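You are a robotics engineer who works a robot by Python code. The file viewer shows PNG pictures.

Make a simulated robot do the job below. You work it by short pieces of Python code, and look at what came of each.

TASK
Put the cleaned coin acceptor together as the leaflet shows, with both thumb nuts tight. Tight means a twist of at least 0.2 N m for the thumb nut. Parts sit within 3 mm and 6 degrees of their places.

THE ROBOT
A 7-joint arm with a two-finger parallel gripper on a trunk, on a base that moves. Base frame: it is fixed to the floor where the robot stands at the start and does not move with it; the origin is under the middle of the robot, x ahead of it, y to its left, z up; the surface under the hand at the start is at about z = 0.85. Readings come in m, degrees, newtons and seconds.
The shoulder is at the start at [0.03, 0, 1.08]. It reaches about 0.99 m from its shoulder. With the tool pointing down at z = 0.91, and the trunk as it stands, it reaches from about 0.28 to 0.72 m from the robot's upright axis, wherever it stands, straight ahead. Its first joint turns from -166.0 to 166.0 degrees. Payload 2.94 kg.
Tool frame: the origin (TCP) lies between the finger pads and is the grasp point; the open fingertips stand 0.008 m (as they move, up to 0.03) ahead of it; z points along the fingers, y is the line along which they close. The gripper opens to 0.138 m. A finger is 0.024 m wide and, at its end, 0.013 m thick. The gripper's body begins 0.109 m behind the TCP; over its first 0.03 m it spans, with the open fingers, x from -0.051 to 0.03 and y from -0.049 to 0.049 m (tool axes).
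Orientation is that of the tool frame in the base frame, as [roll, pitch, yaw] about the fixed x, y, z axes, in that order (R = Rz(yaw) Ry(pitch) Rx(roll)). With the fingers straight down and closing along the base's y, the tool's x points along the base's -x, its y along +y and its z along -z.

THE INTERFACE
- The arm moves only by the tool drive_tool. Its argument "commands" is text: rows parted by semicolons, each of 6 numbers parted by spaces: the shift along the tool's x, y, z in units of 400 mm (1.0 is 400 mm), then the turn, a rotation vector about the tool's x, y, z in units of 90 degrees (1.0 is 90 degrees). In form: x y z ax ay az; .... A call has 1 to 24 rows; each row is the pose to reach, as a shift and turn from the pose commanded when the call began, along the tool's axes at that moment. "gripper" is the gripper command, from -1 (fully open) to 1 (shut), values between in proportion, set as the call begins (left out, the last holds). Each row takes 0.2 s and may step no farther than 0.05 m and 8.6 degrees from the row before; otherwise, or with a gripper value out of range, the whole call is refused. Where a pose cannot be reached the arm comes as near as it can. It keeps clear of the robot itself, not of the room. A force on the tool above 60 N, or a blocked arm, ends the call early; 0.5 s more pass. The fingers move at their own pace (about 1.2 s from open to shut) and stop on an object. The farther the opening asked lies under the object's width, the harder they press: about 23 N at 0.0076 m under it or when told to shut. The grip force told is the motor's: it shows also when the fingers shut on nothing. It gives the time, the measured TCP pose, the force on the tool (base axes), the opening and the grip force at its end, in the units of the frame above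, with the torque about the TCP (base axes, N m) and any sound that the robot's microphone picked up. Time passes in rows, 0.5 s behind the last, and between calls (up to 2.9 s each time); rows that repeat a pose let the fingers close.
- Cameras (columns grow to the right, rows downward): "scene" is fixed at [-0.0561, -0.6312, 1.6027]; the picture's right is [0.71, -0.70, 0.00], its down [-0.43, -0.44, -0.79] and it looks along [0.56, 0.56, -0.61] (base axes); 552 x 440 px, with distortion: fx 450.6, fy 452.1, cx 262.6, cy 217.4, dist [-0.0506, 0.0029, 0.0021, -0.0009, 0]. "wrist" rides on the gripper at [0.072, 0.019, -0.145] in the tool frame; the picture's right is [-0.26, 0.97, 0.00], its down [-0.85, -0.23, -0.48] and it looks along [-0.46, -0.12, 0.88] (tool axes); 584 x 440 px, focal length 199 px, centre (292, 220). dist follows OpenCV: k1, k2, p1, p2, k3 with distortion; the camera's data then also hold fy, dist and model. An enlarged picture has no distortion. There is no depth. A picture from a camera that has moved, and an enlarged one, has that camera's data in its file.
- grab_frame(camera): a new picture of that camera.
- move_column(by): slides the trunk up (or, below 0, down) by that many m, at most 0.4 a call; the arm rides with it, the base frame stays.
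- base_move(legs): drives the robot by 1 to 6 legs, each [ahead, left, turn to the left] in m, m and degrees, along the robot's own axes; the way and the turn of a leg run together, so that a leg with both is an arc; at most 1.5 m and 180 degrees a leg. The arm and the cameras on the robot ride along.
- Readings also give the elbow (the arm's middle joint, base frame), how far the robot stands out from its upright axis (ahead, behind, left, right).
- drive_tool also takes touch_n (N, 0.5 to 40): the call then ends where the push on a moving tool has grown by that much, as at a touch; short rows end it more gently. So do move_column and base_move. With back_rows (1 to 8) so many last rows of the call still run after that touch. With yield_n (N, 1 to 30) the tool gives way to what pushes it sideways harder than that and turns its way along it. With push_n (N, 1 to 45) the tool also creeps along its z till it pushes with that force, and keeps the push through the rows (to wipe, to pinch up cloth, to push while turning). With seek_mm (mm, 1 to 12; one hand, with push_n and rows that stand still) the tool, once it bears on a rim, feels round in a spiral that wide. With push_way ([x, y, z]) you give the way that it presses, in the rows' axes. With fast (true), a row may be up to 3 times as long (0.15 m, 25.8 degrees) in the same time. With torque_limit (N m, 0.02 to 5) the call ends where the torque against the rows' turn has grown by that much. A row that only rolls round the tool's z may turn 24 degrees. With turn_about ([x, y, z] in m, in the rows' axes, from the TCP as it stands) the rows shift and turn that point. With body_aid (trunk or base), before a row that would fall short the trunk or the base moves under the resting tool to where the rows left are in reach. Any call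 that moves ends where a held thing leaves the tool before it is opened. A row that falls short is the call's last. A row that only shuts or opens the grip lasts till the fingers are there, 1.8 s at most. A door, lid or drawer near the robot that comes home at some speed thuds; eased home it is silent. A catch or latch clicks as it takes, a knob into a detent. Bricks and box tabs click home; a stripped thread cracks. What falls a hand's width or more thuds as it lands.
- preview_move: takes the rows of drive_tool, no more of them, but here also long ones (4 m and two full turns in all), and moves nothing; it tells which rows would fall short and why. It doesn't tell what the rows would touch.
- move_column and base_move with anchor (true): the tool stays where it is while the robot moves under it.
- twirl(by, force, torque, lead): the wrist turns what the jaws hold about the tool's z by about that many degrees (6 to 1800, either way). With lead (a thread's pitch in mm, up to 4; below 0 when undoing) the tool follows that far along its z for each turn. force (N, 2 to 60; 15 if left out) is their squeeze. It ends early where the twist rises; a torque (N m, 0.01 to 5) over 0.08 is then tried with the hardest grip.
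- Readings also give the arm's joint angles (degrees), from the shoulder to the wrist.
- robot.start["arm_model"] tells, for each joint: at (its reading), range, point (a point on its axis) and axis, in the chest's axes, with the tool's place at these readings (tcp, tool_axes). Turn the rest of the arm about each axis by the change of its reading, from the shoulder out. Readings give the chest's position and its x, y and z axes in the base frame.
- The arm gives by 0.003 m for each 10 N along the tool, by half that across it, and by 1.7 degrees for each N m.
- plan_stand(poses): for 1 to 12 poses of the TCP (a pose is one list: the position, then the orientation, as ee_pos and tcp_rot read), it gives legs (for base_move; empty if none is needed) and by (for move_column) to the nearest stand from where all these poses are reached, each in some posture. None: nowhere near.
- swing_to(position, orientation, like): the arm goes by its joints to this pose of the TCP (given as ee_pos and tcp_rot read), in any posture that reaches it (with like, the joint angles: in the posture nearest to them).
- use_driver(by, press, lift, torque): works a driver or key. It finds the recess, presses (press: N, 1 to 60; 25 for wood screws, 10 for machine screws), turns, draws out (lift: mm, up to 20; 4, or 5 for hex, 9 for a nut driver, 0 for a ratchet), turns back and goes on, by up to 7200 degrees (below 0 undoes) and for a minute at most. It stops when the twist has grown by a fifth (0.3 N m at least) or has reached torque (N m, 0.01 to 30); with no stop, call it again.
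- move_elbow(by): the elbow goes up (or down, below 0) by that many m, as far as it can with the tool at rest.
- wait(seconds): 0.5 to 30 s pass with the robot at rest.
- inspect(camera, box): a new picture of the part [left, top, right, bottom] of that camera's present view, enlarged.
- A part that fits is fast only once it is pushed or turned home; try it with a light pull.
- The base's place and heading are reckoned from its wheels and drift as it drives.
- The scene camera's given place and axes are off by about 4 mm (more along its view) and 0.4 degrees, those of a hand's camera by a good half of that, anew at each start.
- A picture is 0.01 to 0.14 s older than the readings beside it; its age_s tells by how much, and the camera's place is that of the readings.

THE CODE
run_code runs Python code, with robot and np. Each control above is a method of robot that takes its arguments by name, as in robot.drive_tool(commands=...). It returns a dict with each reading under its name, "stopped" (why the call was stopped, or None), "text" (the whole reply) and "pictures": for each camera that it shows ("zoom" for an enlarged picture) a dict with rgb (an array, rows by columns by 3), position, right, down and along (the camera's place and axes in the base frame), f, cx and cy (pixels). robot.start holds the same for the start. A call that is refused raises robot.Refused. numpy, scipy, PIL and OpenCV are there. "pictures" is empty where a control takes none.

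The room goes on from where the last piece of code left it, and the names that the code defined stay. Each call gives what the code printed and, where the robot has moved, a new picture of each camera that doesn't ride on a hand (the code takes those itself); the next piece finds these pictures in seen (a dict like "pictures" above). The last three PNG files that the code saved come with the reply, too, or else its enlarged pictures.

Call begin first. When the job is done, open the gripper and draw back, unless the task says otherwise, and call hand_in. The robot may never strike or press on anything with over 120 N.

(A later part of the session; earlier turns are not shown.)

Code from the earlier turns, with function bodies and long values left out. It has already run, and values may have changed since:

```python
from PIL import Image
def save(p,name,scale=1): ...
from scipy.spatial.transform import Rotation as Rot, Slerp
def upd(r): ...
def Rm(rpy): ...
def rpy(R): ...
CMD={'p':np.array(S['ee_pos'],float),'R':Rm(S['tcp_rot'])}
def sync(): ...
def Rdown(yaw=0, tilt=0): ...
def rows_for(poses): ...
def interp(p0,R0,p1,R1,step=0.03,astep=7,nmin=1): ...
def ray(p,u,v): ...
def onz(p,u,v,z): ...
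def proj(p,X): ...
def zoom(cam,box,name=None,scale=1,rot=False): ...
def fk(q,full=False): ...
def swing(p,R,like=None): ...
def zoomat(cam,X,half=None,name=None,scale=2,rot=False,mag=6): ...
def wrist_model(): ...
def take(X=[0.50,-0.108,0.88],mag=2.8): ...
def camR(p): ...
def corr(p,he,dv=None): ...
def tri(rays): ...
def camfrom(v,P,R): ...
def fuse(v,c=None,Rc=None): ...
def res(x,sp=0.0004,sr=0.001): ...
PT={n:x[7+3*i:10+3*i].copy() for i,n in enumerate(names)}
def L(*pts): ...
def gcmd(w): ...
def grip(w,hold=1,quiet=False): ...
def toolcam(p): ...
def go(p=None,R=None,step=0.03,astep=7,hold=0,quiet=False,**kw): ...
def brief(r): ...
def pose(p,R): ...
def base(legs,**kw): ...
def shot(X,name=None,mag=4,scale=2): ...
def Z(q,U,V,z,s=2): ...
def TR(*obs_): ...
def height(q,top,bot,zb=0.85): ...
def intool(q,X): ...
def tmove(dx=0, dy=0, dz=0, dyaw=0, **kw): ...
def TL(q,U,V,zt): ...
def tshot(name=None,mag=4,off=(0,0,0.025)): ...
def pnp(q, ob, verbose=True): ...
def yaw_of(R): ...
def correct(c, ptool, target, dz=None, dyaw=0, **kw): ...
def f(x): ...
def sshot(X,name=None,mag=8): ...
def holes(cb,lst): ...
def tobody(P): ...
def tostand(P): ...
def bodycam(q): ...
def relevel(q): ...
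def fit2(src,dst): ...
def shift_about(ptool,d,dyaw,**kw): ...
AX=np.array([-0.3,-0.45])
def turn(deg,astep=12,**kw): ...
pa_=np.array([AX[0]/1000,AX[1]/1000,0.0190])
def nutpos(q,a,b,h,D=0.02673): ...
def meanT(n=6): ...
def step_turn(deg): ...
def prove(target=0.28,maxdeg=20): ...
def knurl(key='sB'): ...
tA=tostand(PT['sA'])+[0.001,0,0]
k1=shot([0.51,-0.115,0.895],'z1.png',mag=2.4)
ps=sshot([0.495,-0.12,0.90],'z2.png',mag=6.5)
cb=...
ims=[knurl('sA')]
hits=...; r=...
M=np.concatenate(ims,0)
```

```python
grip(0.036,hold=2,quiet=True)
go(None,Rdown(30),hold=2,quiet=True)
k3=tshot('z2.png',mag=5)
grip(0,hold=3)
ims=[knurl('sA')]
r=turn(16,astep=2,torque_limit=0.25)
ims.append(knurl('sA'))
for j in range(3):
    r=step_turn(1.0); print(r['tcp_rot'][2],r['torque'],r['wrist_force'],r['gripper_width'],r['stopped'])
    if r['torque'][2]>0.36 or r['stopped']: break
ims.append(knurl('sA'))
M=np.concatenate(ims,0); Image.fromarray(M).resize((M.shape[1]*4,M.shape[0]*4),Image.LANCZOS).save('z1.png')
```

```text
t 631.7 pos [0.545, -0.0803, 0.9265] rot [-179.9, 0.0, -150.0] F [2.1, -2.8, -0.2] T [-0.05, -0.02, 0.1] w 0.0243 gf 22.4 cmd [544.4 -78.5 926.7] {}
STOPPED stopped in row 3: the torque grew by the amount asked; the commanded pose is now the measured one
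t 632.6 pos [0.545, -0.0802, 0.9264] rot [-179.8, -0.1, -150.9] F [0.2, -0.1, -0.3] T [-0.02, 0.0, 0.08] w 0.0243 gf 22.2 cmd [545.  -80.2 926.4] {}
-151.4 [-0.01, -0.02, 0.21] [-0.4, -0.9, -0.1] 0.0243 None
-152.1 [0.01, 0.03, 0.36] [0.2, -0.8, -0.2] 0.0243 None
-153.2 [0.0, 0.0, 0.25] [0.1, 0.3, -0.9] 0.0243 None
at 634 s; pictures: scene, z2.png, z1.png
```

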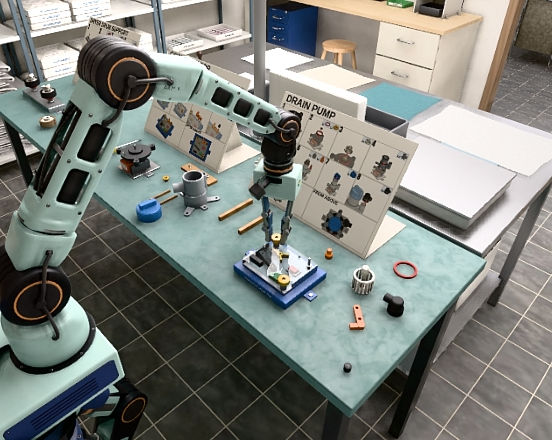

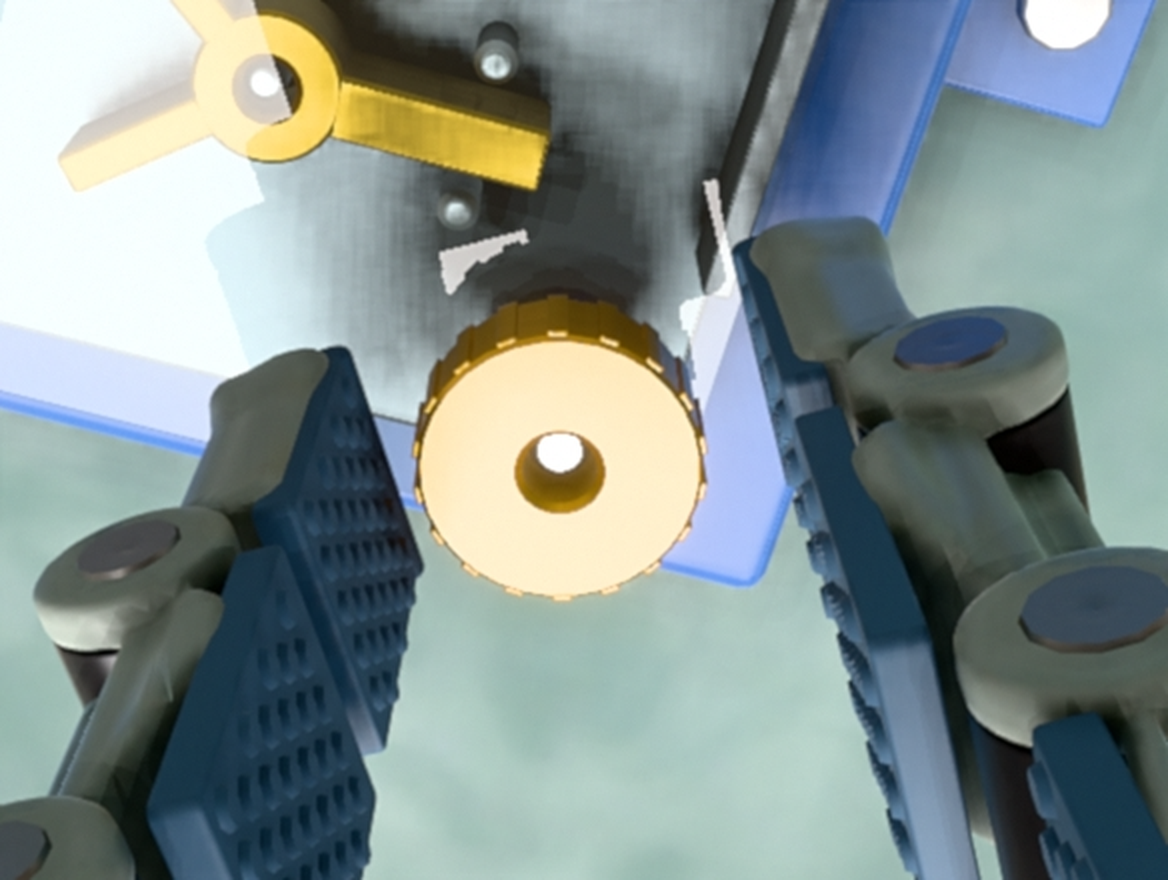

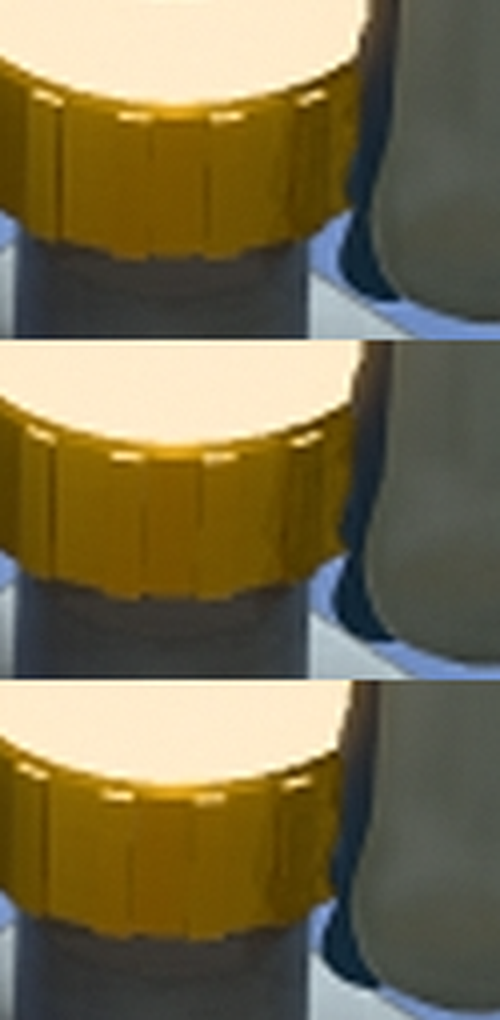

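```python
grip(0.037,hold=2)
go(CMD['p']+[0,0,0.04],step=0.005,quiet=True)
go([0.52,-0.15,1.02],Rdown(10),quiet=True)
c=tostand([0.515,-0.33,0.858])
r=go([c[0]-0.01,c[1],0.99],Rdown(0),step=0.02,hold=3)
l1=shot(c,'z1.png',mag=3)
ps=sshot([0.515,-0.33,0.858],'z2.png',mag=8)
```

```text
t 634.8 pos [0.545, -0.0802, 0.9264] rot [-179.9, -0.2, -153.9] F [-0.4, 0.3, 0.5] T [-0.01, 0.01, 0.01] w 0.0362 gf 0.1 cmd [545.  -80.2 926.4] {}
t 640.9 pos [0.5064, -0.343, 0.99] rot [180.0, 0.2, -179.9] F [0.4, 0.0, 0.1] T [0.01, 0.01, -0.02] w 0.0362 gf 0.1 cmd [ 508.2 -343.   990. ] {}
at 641 s; pictures: scene, z1.png, z2.png
```

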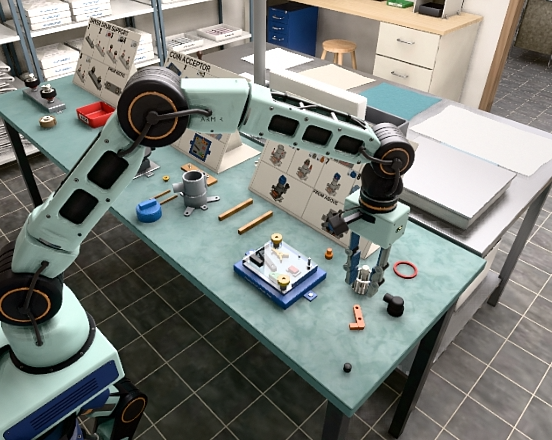

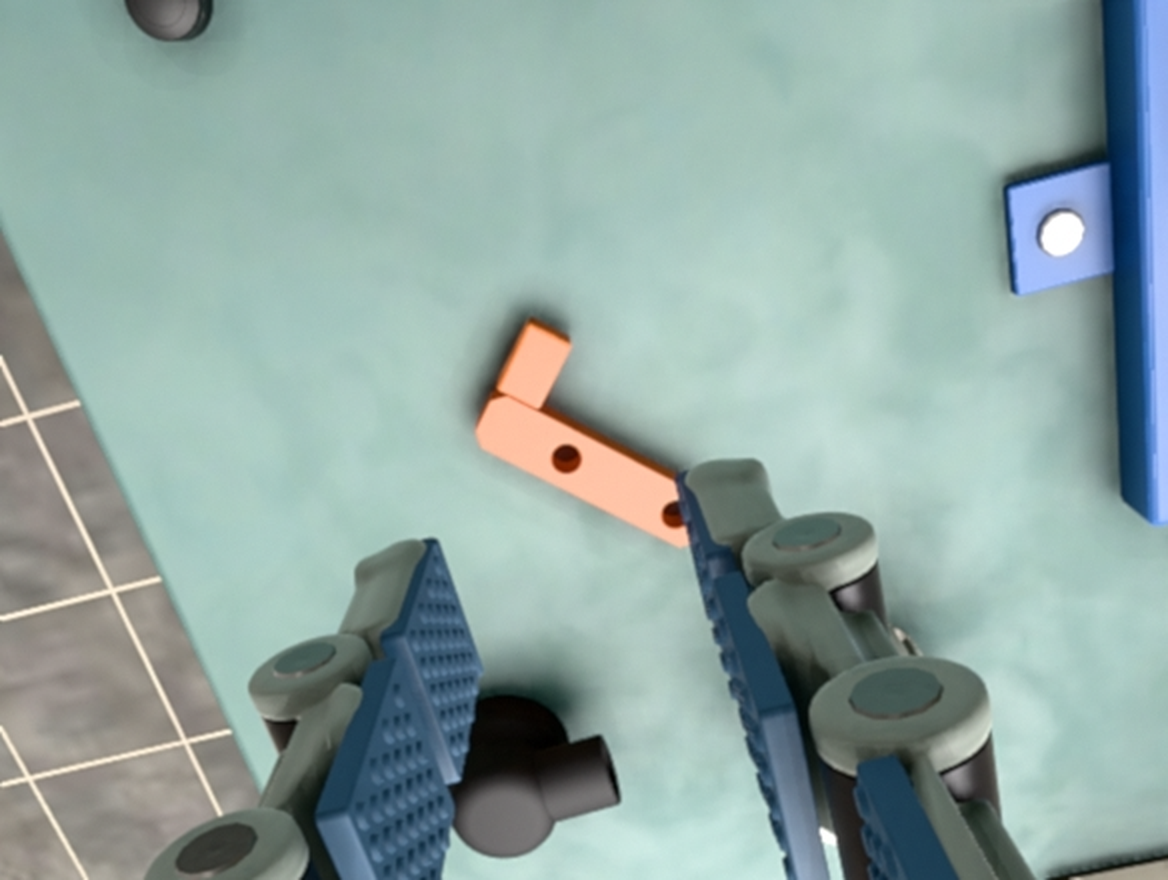

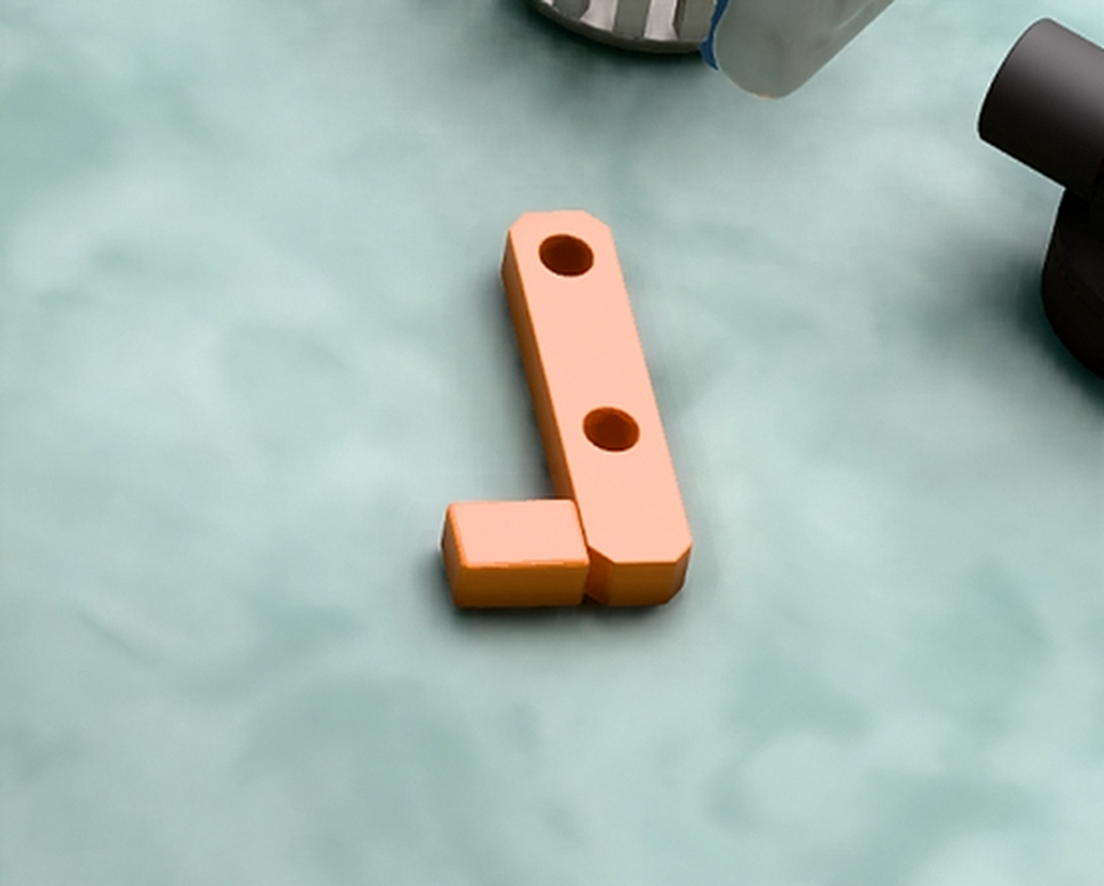

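```python
lb=bodycam(l1)
print(TR((lb,566,458),(ps,611,429)),TR((lb,675,514),(ps,566,255)),height(ps,(674,561),(666,605),0.85))
zt_=0.859
HM=Z(l1,566,458,zt_);HP=Z(l1,675,514,zt_);TAB=Z(l1,551,331,zt_)
u=(HM-HP); print(np.linalg.norm(u)); u/=np.linalg.norm(u); rgt=np.array([u[1],-u[0],0]); print('tab along,right',(TAB-HP)@u,(TAB-HP)@rgt)
yawl=np.degrees(np.arctan2(u[1],u[0])); c=(HM+HP)/2; print(yawl,c)
grip(0.032,quiet=True)
go([c[0],c[1],0.99],Rdown(yawl/2),quiet=True); go([c[0],c[1],0.98],Rdown(yawl),quiet=True)
r=go([c[0],c[1],0.905],step=0.008,hold=3); print(r['joint angles'])
l2=tshot('z1.png',mag=3.5,off=(0,0,0.035))
```

```text
(array([ 517., -335.,  861.]), array([0.05, 0.05])) (array([ 536.9, -313.1,  861.3]), array([0.05, 0.05])) (np.float64(8.8), array([-0.1,  0.2]))
0.029943277526501725
tab along,right 0.04671011890362261 0.024487040379210574
-132.948271773257 [ 0.53105542 -0.33720904  0.859     ]
t 649.0 pos [0.5301, -0.3347, 0.904] rot [-179.7, 0.2, 47.3] F [0.0, 0.2, -0.8] T [-0.01, 0.0, -0.01] w 0.0317 gf 0.1 cmd [ 531.1 -337.2  905. ] {}
[11.6, 49.1, -36.5, 74.9, 29.5, 65.6, 82.3]
at 649 s; pictures: scene, z1.png
```

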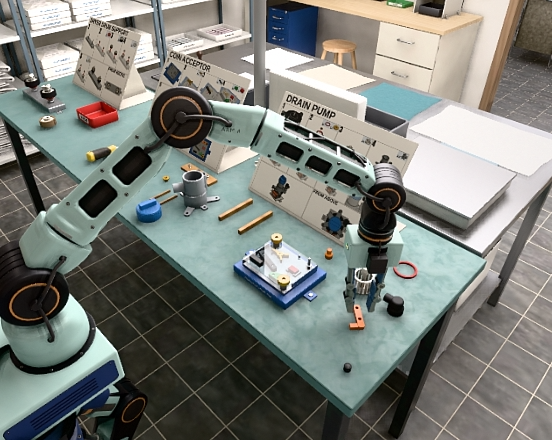

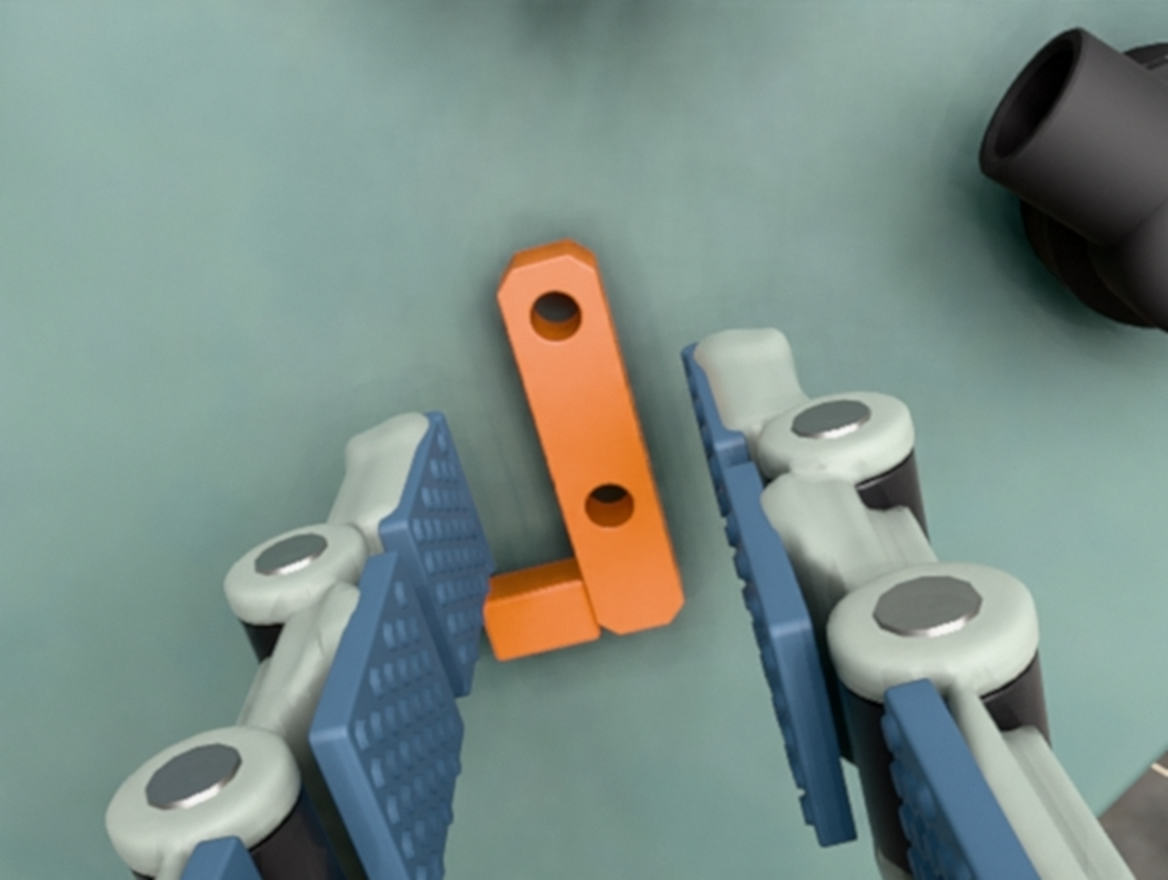

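```python
zt=l2['P'][2]-0.859
A=TL(l2,556,316,zt);B=TL(l2,609,505,zt); m=(A+B)/2; ang=np.degrees(np.arctan2((A-B)[1],(A-B)[0])); print(A,B,np.linalg.norm(A-B),ang)
tmove((m[0]-AX[0])/1000,(m[1]-AX[1])/1000,0,dyaw=-ang,quiet=True)
r=go([CMD['p'][0],CMD['p'][1],0.8812],step=0.003,hold=3,touch_n=3)
l3=tshot('z1.png',mag=3.5); print(l3['P'])
```

```text
[15.  -0.3 45.2] [-15.   -0.4  45.2] 30.000166666203707 0.1909852243596875
t 651.7 pos [0.5309, -0.3347, 0.8805] rot [-179.7, 0.1, 46.9] F [0.2, 0.0, -0.5] T [-0.04, 0.02, -0.02] w 0.0317 gf 0.0 cmd [ 531.3 -337.1  881.2] {}
[ 0.53070523 -0.33638744  0.88068168]
at 652 s; pictures: scene, z1.png
```

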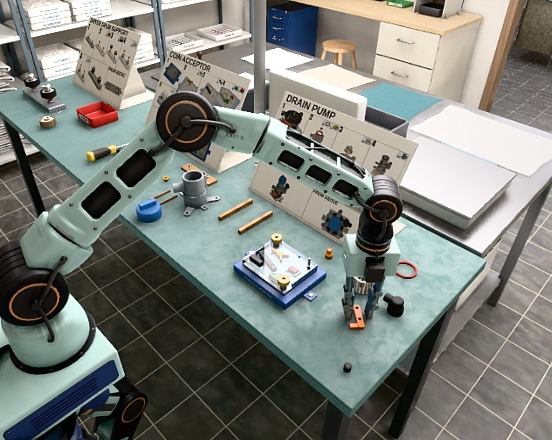

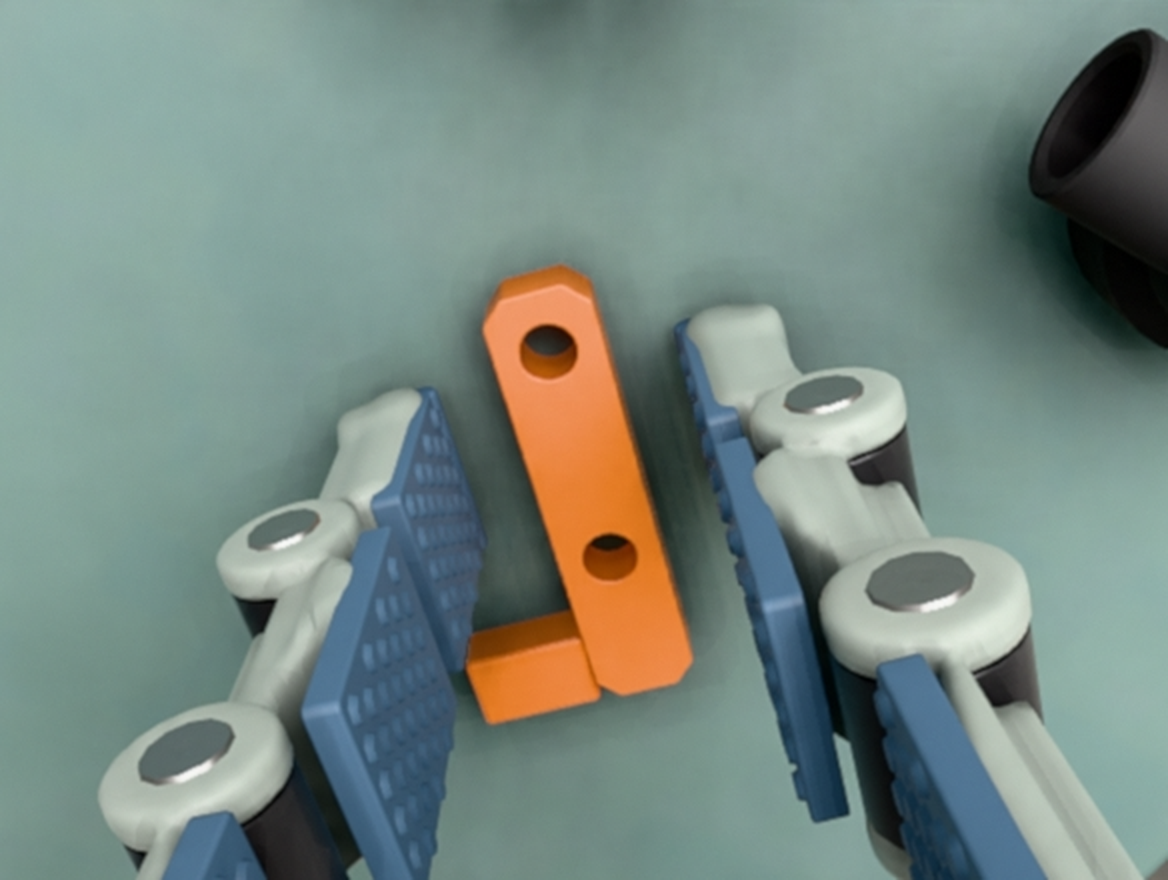

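```python
r=grip(0.006,hold=2)
go(CMD['p']+[0,0,0.04],step=0.008,quiet=True)
l4=tshot('z1.png',mag=3.5)
go(CMD['p']+[0,0,0.09],step=0.02,quiet=True)
lm=(PT['post']+PT['cpin'])/2; tL=tostand(lm)
go([0.51,-0.28,1.01],Rdown(-30),quiet=True)
go([tL[0],tL[1],1.0],Rdown(89.6),quiet=True)
r=go([tL[0],tL[1],0.96],step=0.008,hold=3); print(r['joint angles'])
l5=shot([0.51,-0.16,0.895],'z2.png',mag=2.4)
```

```text
t 652.7 pos [0.5309, -0.3346, 0.8806] rot [-179.7, 0.1, 46.9] F [-0.8, -0.2, 0.2] T [0.0, 0.0, 0.02] w 0.014 gf 19.6 cmd [ 531.3 -337.1  881.2] {}
t 665.0 pos [0.5425, -0.17, 0.9607] rot [179.8, 0.1, -90.3] F [-0.1, 0.7, -0.1] T [-0.04, 0.02, 0.03] w 0.014 gf 19.6 cmd [ 543.3 -170.3  960. ] {}
[21.8, 31.1, 6.8, 87.9, -4.0, 61.4, -103.4]
at 665 s; pictures: scene, z1.png, z2.png
```

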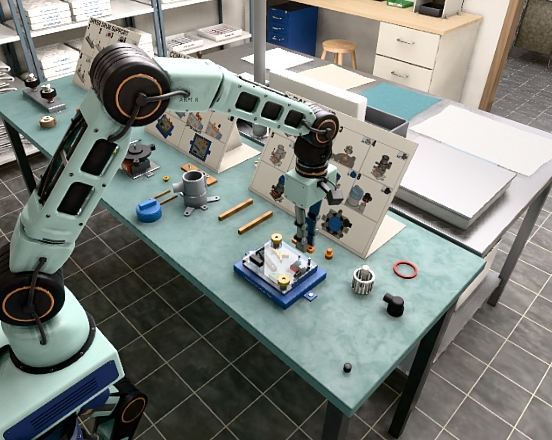

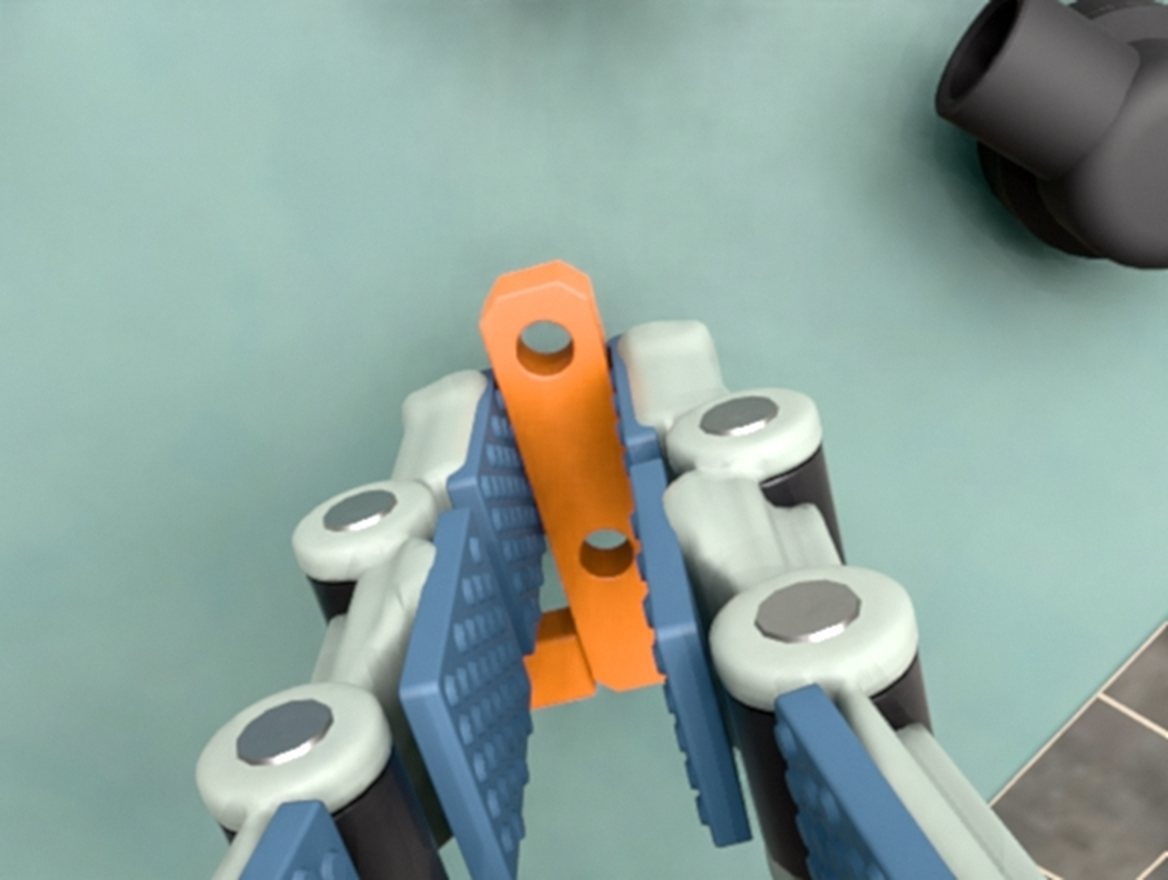

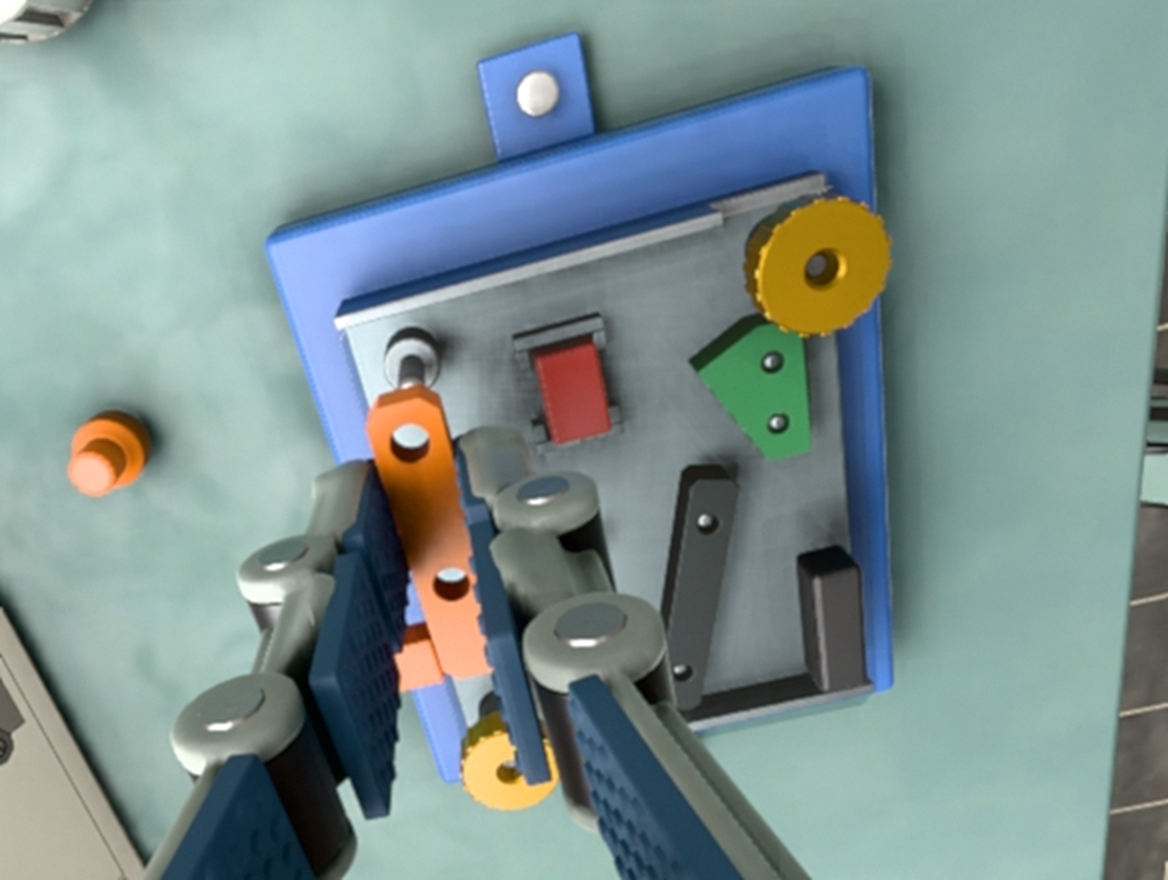

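```python
zt=0.0217
LP=TL(l4,545,348,zt);LM=TL(l4,606,553,zt); print(LP,LM,np.linalg.norm(LP-LM),TL(l5,410,443,zt),TL(l5,451,584,zt))
LV=[([LP[0]/1000,LP[1]/1000,0.0307],'post'),([LM[0]/1000,LM[1]/1000,0.0307],'cpin')]
cb=pnp(l5,dict(bR=(538,93),sB=(818,265),g2=(773,362),g1=(780,423),r2=(706,520),r1=(681,670),bossP=(411,361)))
holes(cb,LV)
th,sh=fit2([cb['P']+cb['Rt']@np.array(a) for a,_ in LV],[PT[k] for _,k in LV]); print(th,sh)
r=correct(cb,LV[0][0],PT['post']+[0,0,0.0025],dyaw=th,step=0.004,hold=3)
l6=shot([0.51,-0.165,0.895],'z1.png',mag=2.4)
ps=sshot(lm+[0,0,0.004],'z2.png',mag=10)
```

```text
[14.6 -0.5 21.7] [-15.5  -0.4  21.7] 30.10016611249845 [14.6 -0.5 21.7] [-15.5  -0.5  21.7]
pnp shift mm/mrad [-4.72 13.71 -0.74 -1.8  -0.44 12.1 ] px rms 1.63 worst bossP 4.7
post [ 0.15  1.39 19.24]
cpin [ 0.13  1.24 28.44]
yaw 90.34173884589289
-0.04968234255217595 [-0.00013848 -0.00131386]
shift [ -0.14  -1.39 -16.74]
t 666.7 pos [0.5421, -0.1695, 0.943] rot [179.8, 0.1, -90.3] F [-1.5, 0.8, 0.0] T [0.03, 0.01, 0.01] w 0.014 gf 19.5 cmd [ 543.1 -171.7  943.3] {}
at 667 s; pictures: scene, z1.png, z2.png
```

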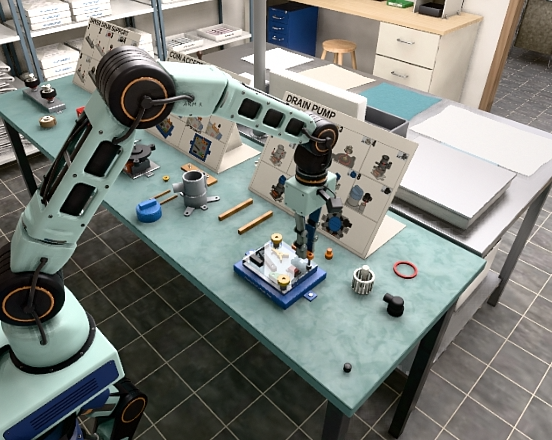

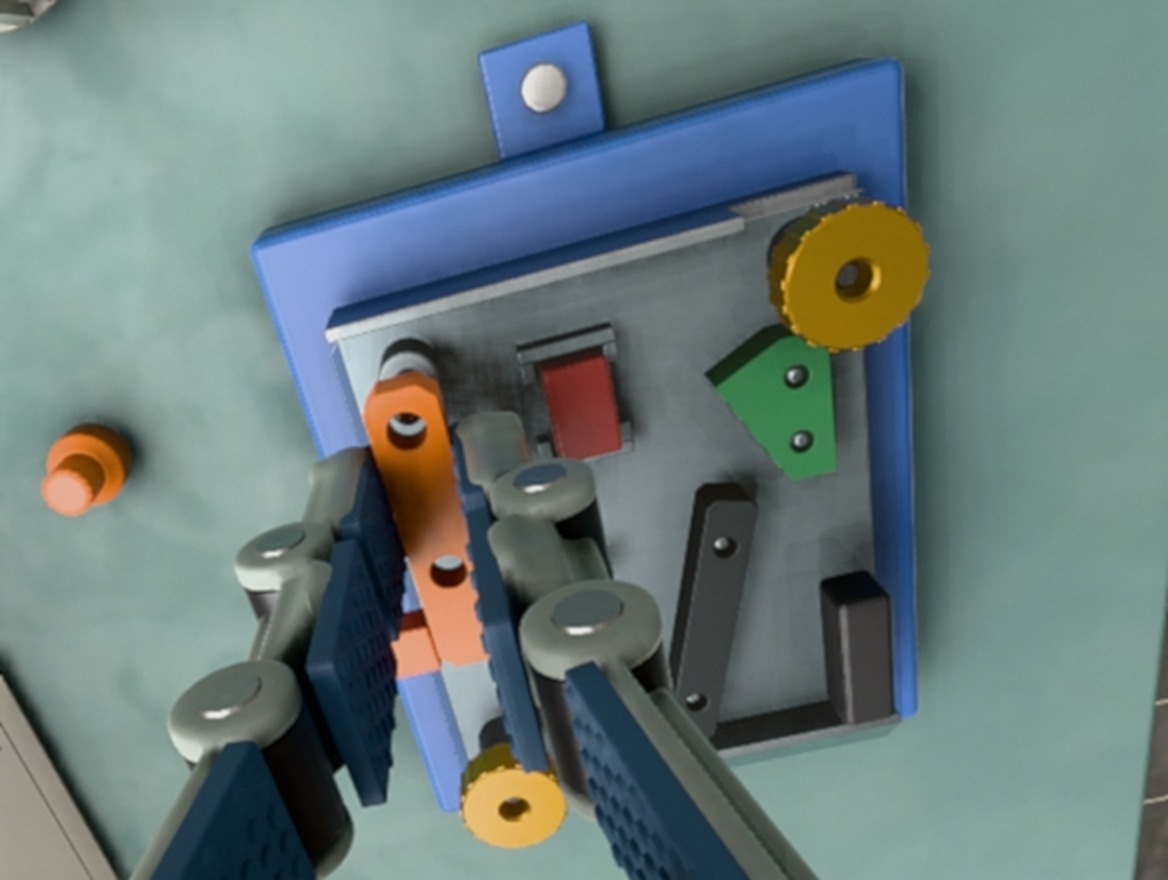

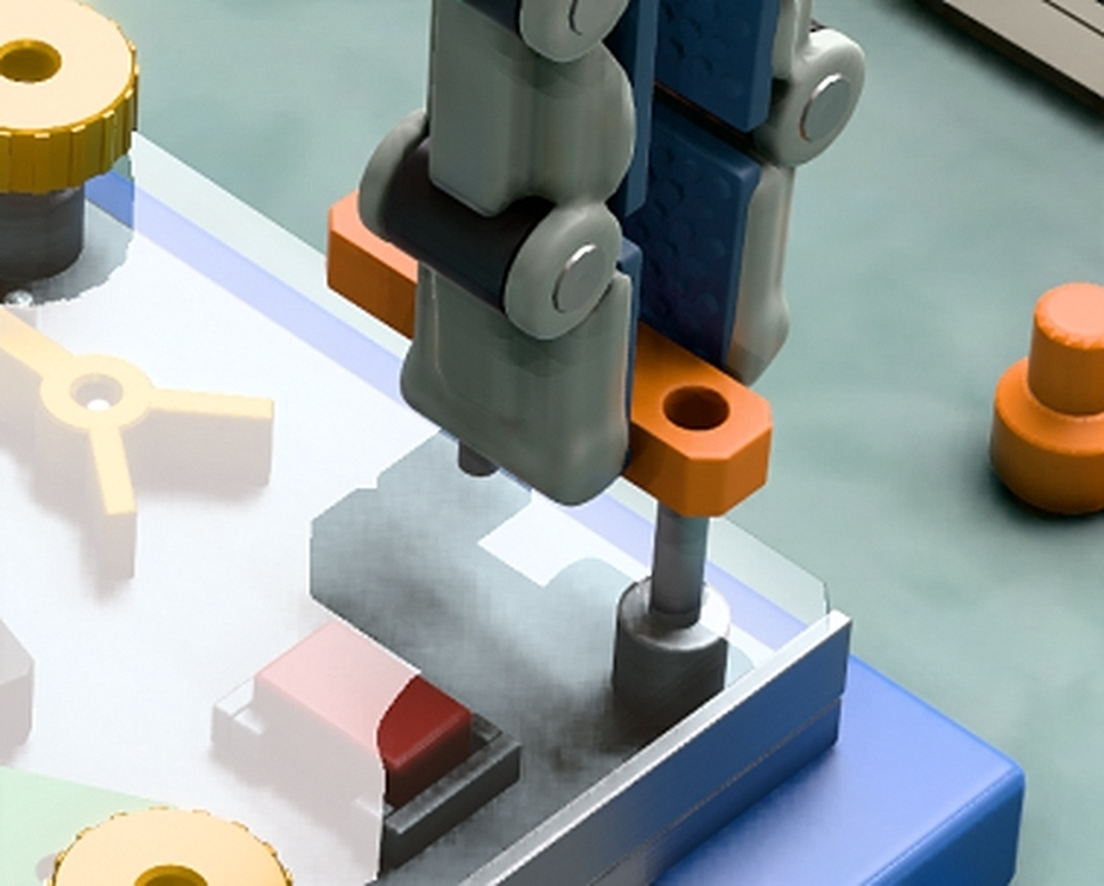

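```python
import inspect as _i
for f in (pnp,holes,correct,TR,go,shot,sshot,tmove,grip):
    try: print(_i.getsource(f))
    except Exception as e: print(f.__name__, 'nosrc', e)
cb=pnp(l6,{'bR':(544,88),'sB':(848,275),'g2':(797,376),'g1':(803,440),'r2':(723,544),'r1':(695,700)})
print(holes(cb,LV))
print(TR((cb,407,429),(ps,696,408)))
print(PT['post'],PT['cpin'],CMD['p'],yaw_of(CMD['R']))
```

```text
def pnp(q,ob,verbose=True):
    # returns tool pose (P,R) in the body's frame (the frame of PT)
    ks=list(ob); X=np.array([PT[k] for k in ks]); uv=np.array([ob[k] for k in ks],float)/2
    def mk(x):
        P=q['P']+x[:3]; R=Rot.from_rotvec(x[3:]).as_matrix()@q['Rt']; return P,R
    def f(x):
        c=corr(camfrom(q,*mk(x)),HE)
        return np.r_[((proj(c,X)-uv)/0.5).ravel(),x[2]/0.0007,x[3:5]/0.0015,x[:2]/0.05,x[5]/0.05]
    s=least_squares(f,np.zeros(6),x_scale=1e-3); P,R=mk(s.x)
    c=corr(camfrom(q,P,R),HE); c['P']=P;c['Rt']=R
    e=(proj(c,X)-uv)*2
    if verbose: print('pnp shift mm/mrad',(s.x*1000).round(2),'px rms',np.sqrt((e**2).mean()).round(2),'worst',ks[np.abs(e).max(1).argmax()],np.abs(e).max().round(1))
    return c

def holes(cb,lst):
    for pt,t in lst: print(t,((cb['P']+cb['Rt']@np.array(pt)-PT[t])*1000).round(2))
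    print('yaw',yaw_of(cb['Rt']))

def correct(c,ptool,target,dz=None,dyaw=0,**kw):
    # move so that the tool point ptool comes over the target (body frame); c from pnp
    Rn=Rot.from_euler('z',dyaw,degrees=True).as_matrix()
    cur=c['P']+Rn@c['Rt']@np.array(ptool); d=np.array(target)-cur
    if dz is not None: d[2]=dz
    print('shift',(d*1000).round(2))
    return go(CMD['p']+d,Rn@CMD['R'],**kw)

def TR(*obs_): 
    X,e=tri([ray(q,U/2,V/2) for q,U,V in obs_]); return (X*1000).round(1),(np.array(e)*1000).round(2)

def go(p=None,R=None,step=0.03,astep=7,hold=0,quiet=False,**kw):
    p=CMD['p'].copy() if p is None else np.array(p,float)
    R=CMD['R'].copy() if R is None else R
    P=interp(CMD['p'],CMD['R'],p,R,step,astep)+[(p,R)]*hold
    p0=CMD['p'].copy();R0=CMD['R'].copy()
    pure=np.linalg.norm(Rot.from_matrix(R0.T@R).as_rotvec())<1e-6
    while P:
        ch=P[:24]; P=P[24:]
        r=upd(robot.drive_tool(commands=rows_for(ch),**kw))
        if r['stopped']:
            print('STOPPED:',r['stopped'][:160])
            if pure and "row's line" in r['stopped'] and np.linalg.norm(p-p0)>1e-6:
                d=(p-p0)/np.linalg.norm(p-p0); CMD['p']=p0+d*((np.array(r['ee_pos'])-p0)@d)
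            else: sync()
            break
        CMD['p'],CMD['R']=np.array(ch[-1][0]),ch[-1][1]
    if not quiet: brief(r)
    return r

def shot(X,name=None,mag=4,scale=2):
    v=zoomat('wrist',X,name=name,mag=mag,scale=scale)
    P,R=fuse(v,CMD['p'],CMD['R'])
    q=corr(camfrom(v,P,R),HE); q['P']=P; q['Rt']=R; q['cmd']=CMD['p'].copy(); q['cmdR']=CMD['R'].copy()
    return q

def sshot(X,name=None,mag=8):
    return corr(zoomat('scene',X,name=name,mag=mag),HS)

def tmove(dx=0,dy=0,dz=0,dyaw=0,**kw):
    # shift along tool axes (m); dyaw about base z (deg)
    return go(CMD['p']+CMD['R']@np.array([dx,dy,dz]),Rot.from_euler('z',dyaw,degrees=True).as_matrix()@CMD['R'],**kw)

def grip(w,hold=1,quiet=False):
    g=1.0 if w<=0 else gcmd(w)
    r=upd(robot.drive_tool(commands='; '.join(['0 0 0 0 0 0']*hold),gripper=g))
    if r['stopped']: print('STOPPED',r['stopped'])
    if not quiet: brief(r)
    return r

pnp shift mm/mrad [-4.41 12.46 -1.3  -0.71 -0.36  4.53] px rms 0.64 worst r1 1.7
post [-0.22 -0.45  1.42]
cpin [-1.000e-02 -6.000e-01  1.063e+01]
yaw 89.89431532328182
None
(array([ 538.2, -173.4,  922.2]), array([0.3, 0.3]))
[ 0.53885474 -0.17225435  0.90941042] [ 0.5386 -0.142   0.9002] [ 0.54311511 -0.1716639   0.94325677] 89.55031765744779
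at 667 s; pictures: none, as the robot has not moved
```

```python
go(CMD['p']+[0.0003,0.0007,0],hold=2)
r=go(CMD['p']+[0,0,-0.008],step=0.0008,touch_n=3)
print(r['text'])
l7=tshot('l7',4,(0,0,0.03)) if False else None
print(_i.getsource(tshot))
ps2=sshot([0.539,-0.16,0.91],'ps2',8)
```

```text
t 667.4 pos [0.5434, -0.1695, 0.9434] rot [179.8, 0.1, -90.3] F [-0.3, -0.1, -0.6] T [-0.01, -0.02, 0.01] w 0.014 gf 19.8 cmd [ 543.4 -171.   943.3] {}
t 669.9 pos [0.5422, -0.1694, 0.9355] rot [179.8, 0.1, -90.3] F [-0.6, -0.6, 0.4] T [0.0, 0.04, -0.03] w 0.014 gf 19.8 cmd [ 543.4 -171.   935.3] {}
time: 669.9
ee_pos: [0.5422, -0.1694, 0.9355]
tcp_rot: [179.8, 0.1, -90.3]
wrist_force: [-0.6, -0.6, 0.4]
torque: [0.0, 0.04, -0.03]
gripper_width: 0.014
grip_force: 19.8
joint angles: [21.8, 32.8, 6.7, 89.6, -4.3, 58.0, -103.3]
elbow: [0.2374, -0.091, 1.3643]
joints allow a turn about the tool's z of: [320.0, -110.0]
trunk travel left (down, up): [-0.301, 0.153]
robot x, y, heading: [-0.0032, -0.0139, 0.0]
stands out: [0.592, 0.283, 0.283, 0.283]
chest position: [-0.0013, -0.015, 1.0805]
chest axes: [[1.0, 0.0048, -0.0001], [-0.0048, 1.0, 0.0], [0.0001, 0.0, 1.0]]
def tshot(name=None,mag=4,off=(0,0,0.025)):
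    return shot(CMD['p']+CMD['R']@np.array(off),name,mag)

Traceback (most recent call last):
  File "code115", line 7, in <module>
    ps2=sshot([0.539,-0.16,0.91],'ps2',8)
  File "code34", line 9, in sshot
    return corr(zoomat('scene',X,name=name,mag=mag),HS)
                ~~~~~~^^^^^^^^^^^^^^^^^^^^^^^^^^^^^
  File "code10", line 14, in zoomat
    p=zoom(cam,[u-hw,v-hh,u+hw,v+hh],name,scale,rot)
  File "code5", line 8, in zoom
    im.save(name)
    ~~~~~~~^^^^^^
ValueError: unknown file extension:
at 670 s; pictures: scene, 723_zoom.png
```

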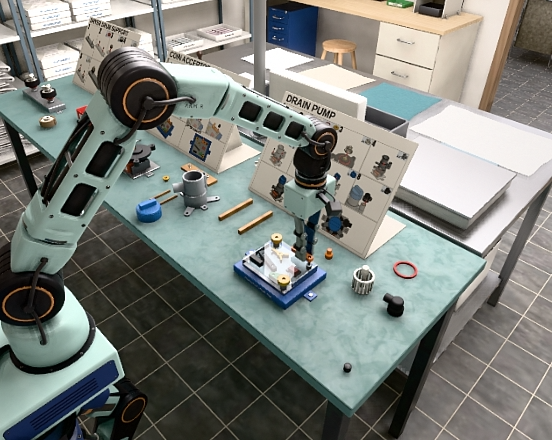

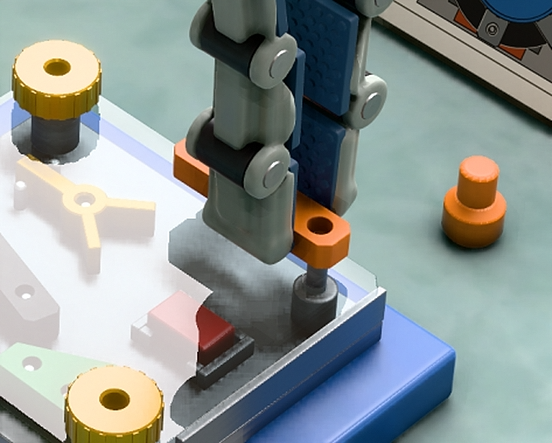

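```python
r=go(CMD['p']+[0,0,-0.013],step=0.0008,touch_n=3)
print(r['text'][:400])
ps2=sshot([0.539,-0.16,0.90],'ps2.png',8)
l7=tshot('l7.png',4,(0,0,0.03))
```

```text
t 673.5 pos [0.5435, -0.1705, 0.9235] rot [179.8, 0.2, -90.3] F [-0.6, 0.2, 1.5] T [0.03, 0.03, 0.03] w 0.014 gf 19.3 cmd [ 543.4 -171.   922.3] {}
time: 673.5
ee_pos: [0.5435, -0.1705, 0.9235]
tcp_rot: [179.8, 0.2, -90.3]
wrist_force: [-0.6, 0.2, 1.5]
torque: [0.03, 0.03, 0.03]
gripper_width: 0.014
grip_force: 19.3
joint angles: [21.8, 33.8, 6.7, 90.1, -4.4, 56.5, -103.2]
elbow: [0.2407, -0.0956, 1.3617]
joints allow a turn about the tool's z of: [320.0, -110.0]
trunk travel left (down, up): [-0.301, 0.153]
robot x, y, heading: [-0.0032, -0.
at 674 s; pictures: scene, ps2.png, l7.png
```

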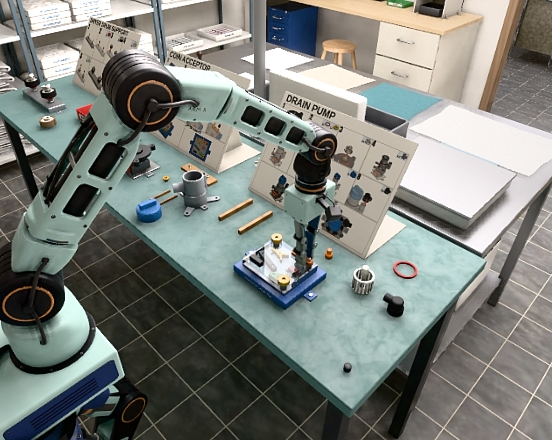

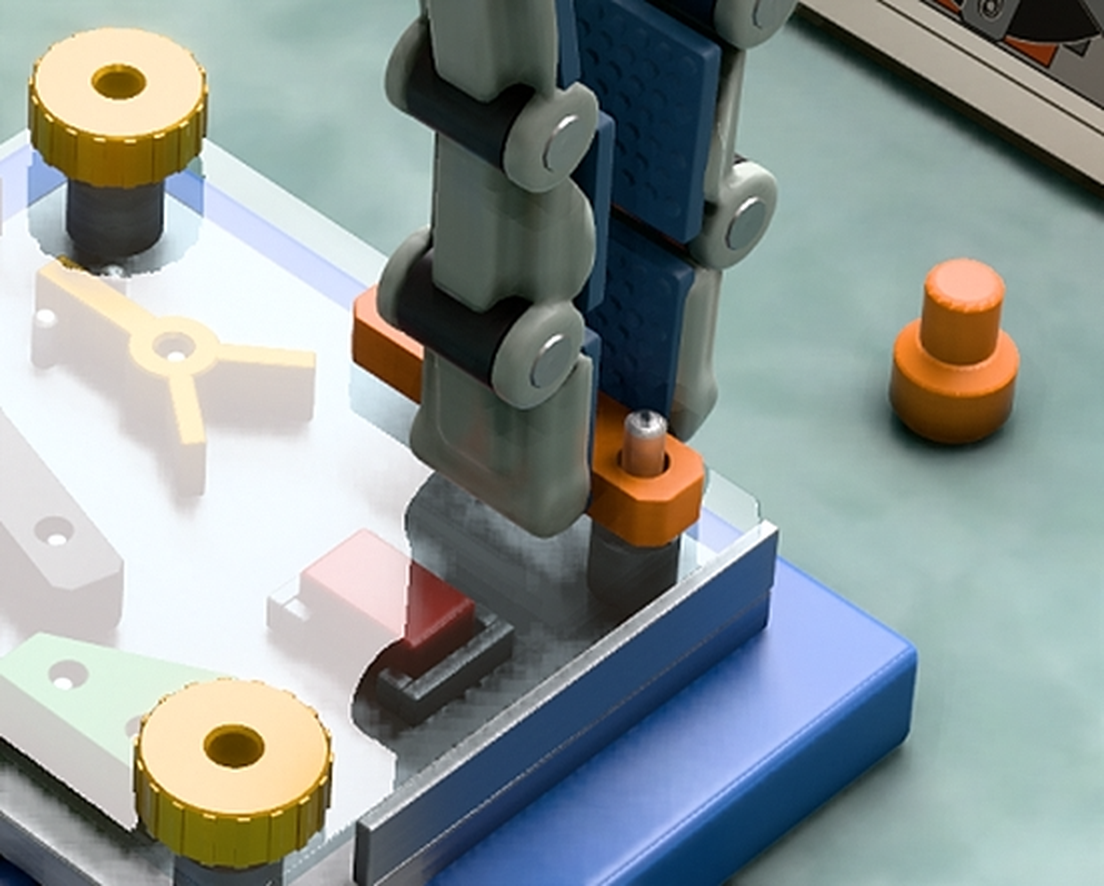

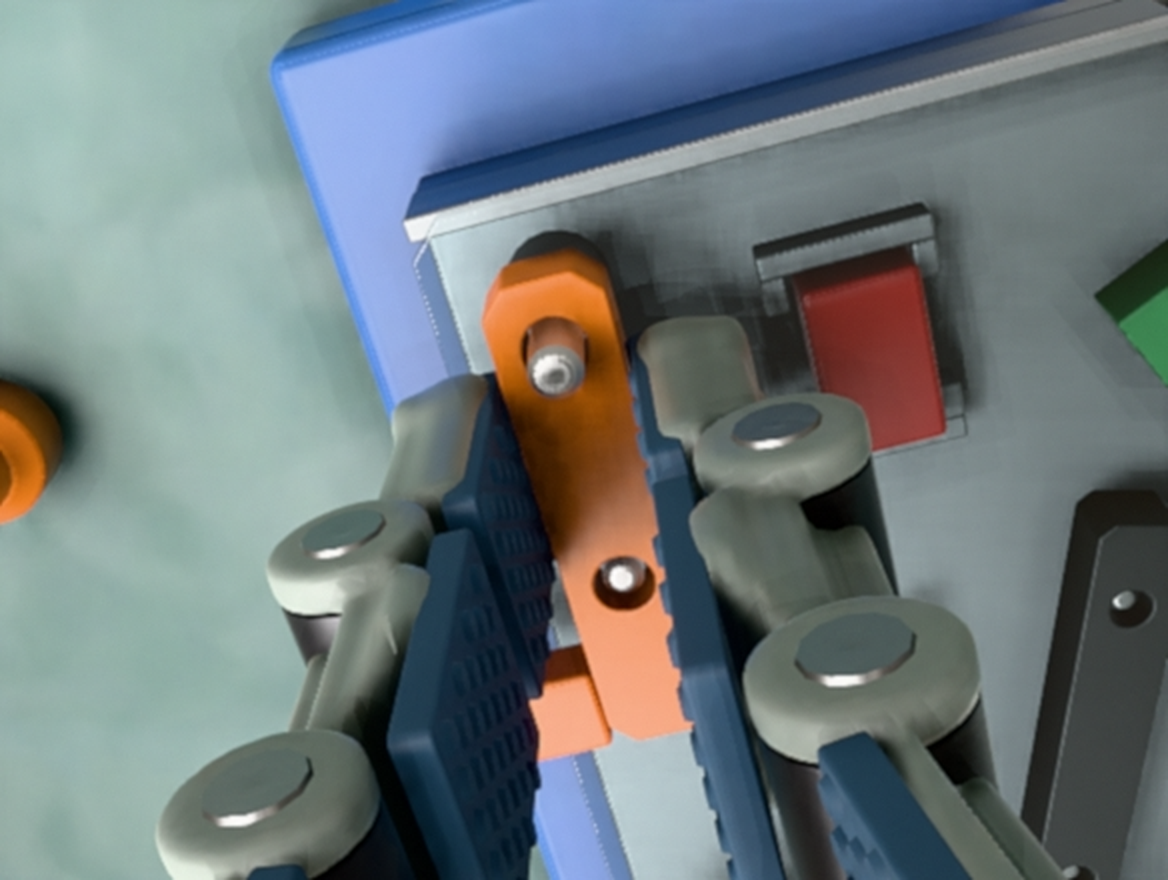

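```python
r=go(CMD['p']+[0,0,-0.003],step=0.0005,touch_n=3)
r=robot.wait(seconds=0.6); print(r['ee_pos'],r['wrist_force'])
print(CMD['p'])
```

```text
STOPPED: stopped in row 4: the force on the tool changed by as much as was asked; the commanded pose now lies on the row's line, as far along as the tool got
t 674.9 pos [0.5417, -0.1701, 0.9228] rot [179.8, 0.2, -90.3] F [0.3, 0.3, 0.3] T [0.03, 0.0, -0.01] w 0.014 gf 19.8 cmd [ 543.4 -171.   922.8] {}
[0.5417, -0.1701, 0.9228] [-0.6, -0.6, 0.2]
[ 0.54341511 -0.1709639   0.9228    ]
at 676 s; pictures: scene
```

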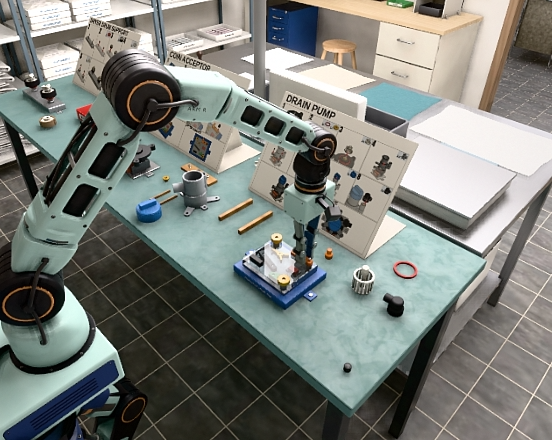

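```python
grip(0.020,hold=3)
r=robot.wait(seconds=0.6); print(r['gripper_width'],r['grip_force'],r['wrist_force'])
go(CMD['p']+[0,0,0.02],step=0.003)
go(CMD['p']+[0,0,0.03],step=0.01,hold=2)
grip(0.05,hold=3)
l8=shot(tostand(np.array([0.539,-0.15,0.90])),'l8.png',4)
ps3=sshot([0.539,-0.16,0.90],'ps3.png',8)
```

```text
t 676.5 pos [0.5417, -0.1701, 0.9228] rot [179.8, 0.2, -90.3] F [-0.7, 0.1, 0.0] T [-0.02, -0.03, -0.01] w 0.0195 gf 0.0 cmd [ 543.4 -171.   922.8] {}
0.0195 0.1 [-0.2, -0.6, -1.0]
t 678.9 pos [0.5418, -0.1706, 0.9427] rot [179.8, 0.2, -90.3] F [0.0, 0.0, 0.0] T [0.01, 0.0, -0.02] w 0.0195 gf 0.1 cmd [ 543.4 -171.   942.8] {}
t 680.1 pos [0.5418, -0.1698, 0.9732] rot [179.8, 0.2, -90.3] F [0.3, 0.1, 1.2] T [-0.02, 0.01, -0.01] w 0.0195 gf 0.0 cmd [ 543.4 -171.   972.8] {}
t 681.3 pos [0.5418, -0.1698, 0.9732] rot [179.8, 0.2, -90.3] F [0.1, -0.5, 0.1] T [0.0, -0.03, -0.01] w 0.0495 gf 0.0 cmd [ 543.4 -171.   972.8] {}
at 681 s; pictures: scene, l8.png, ps3.png
```

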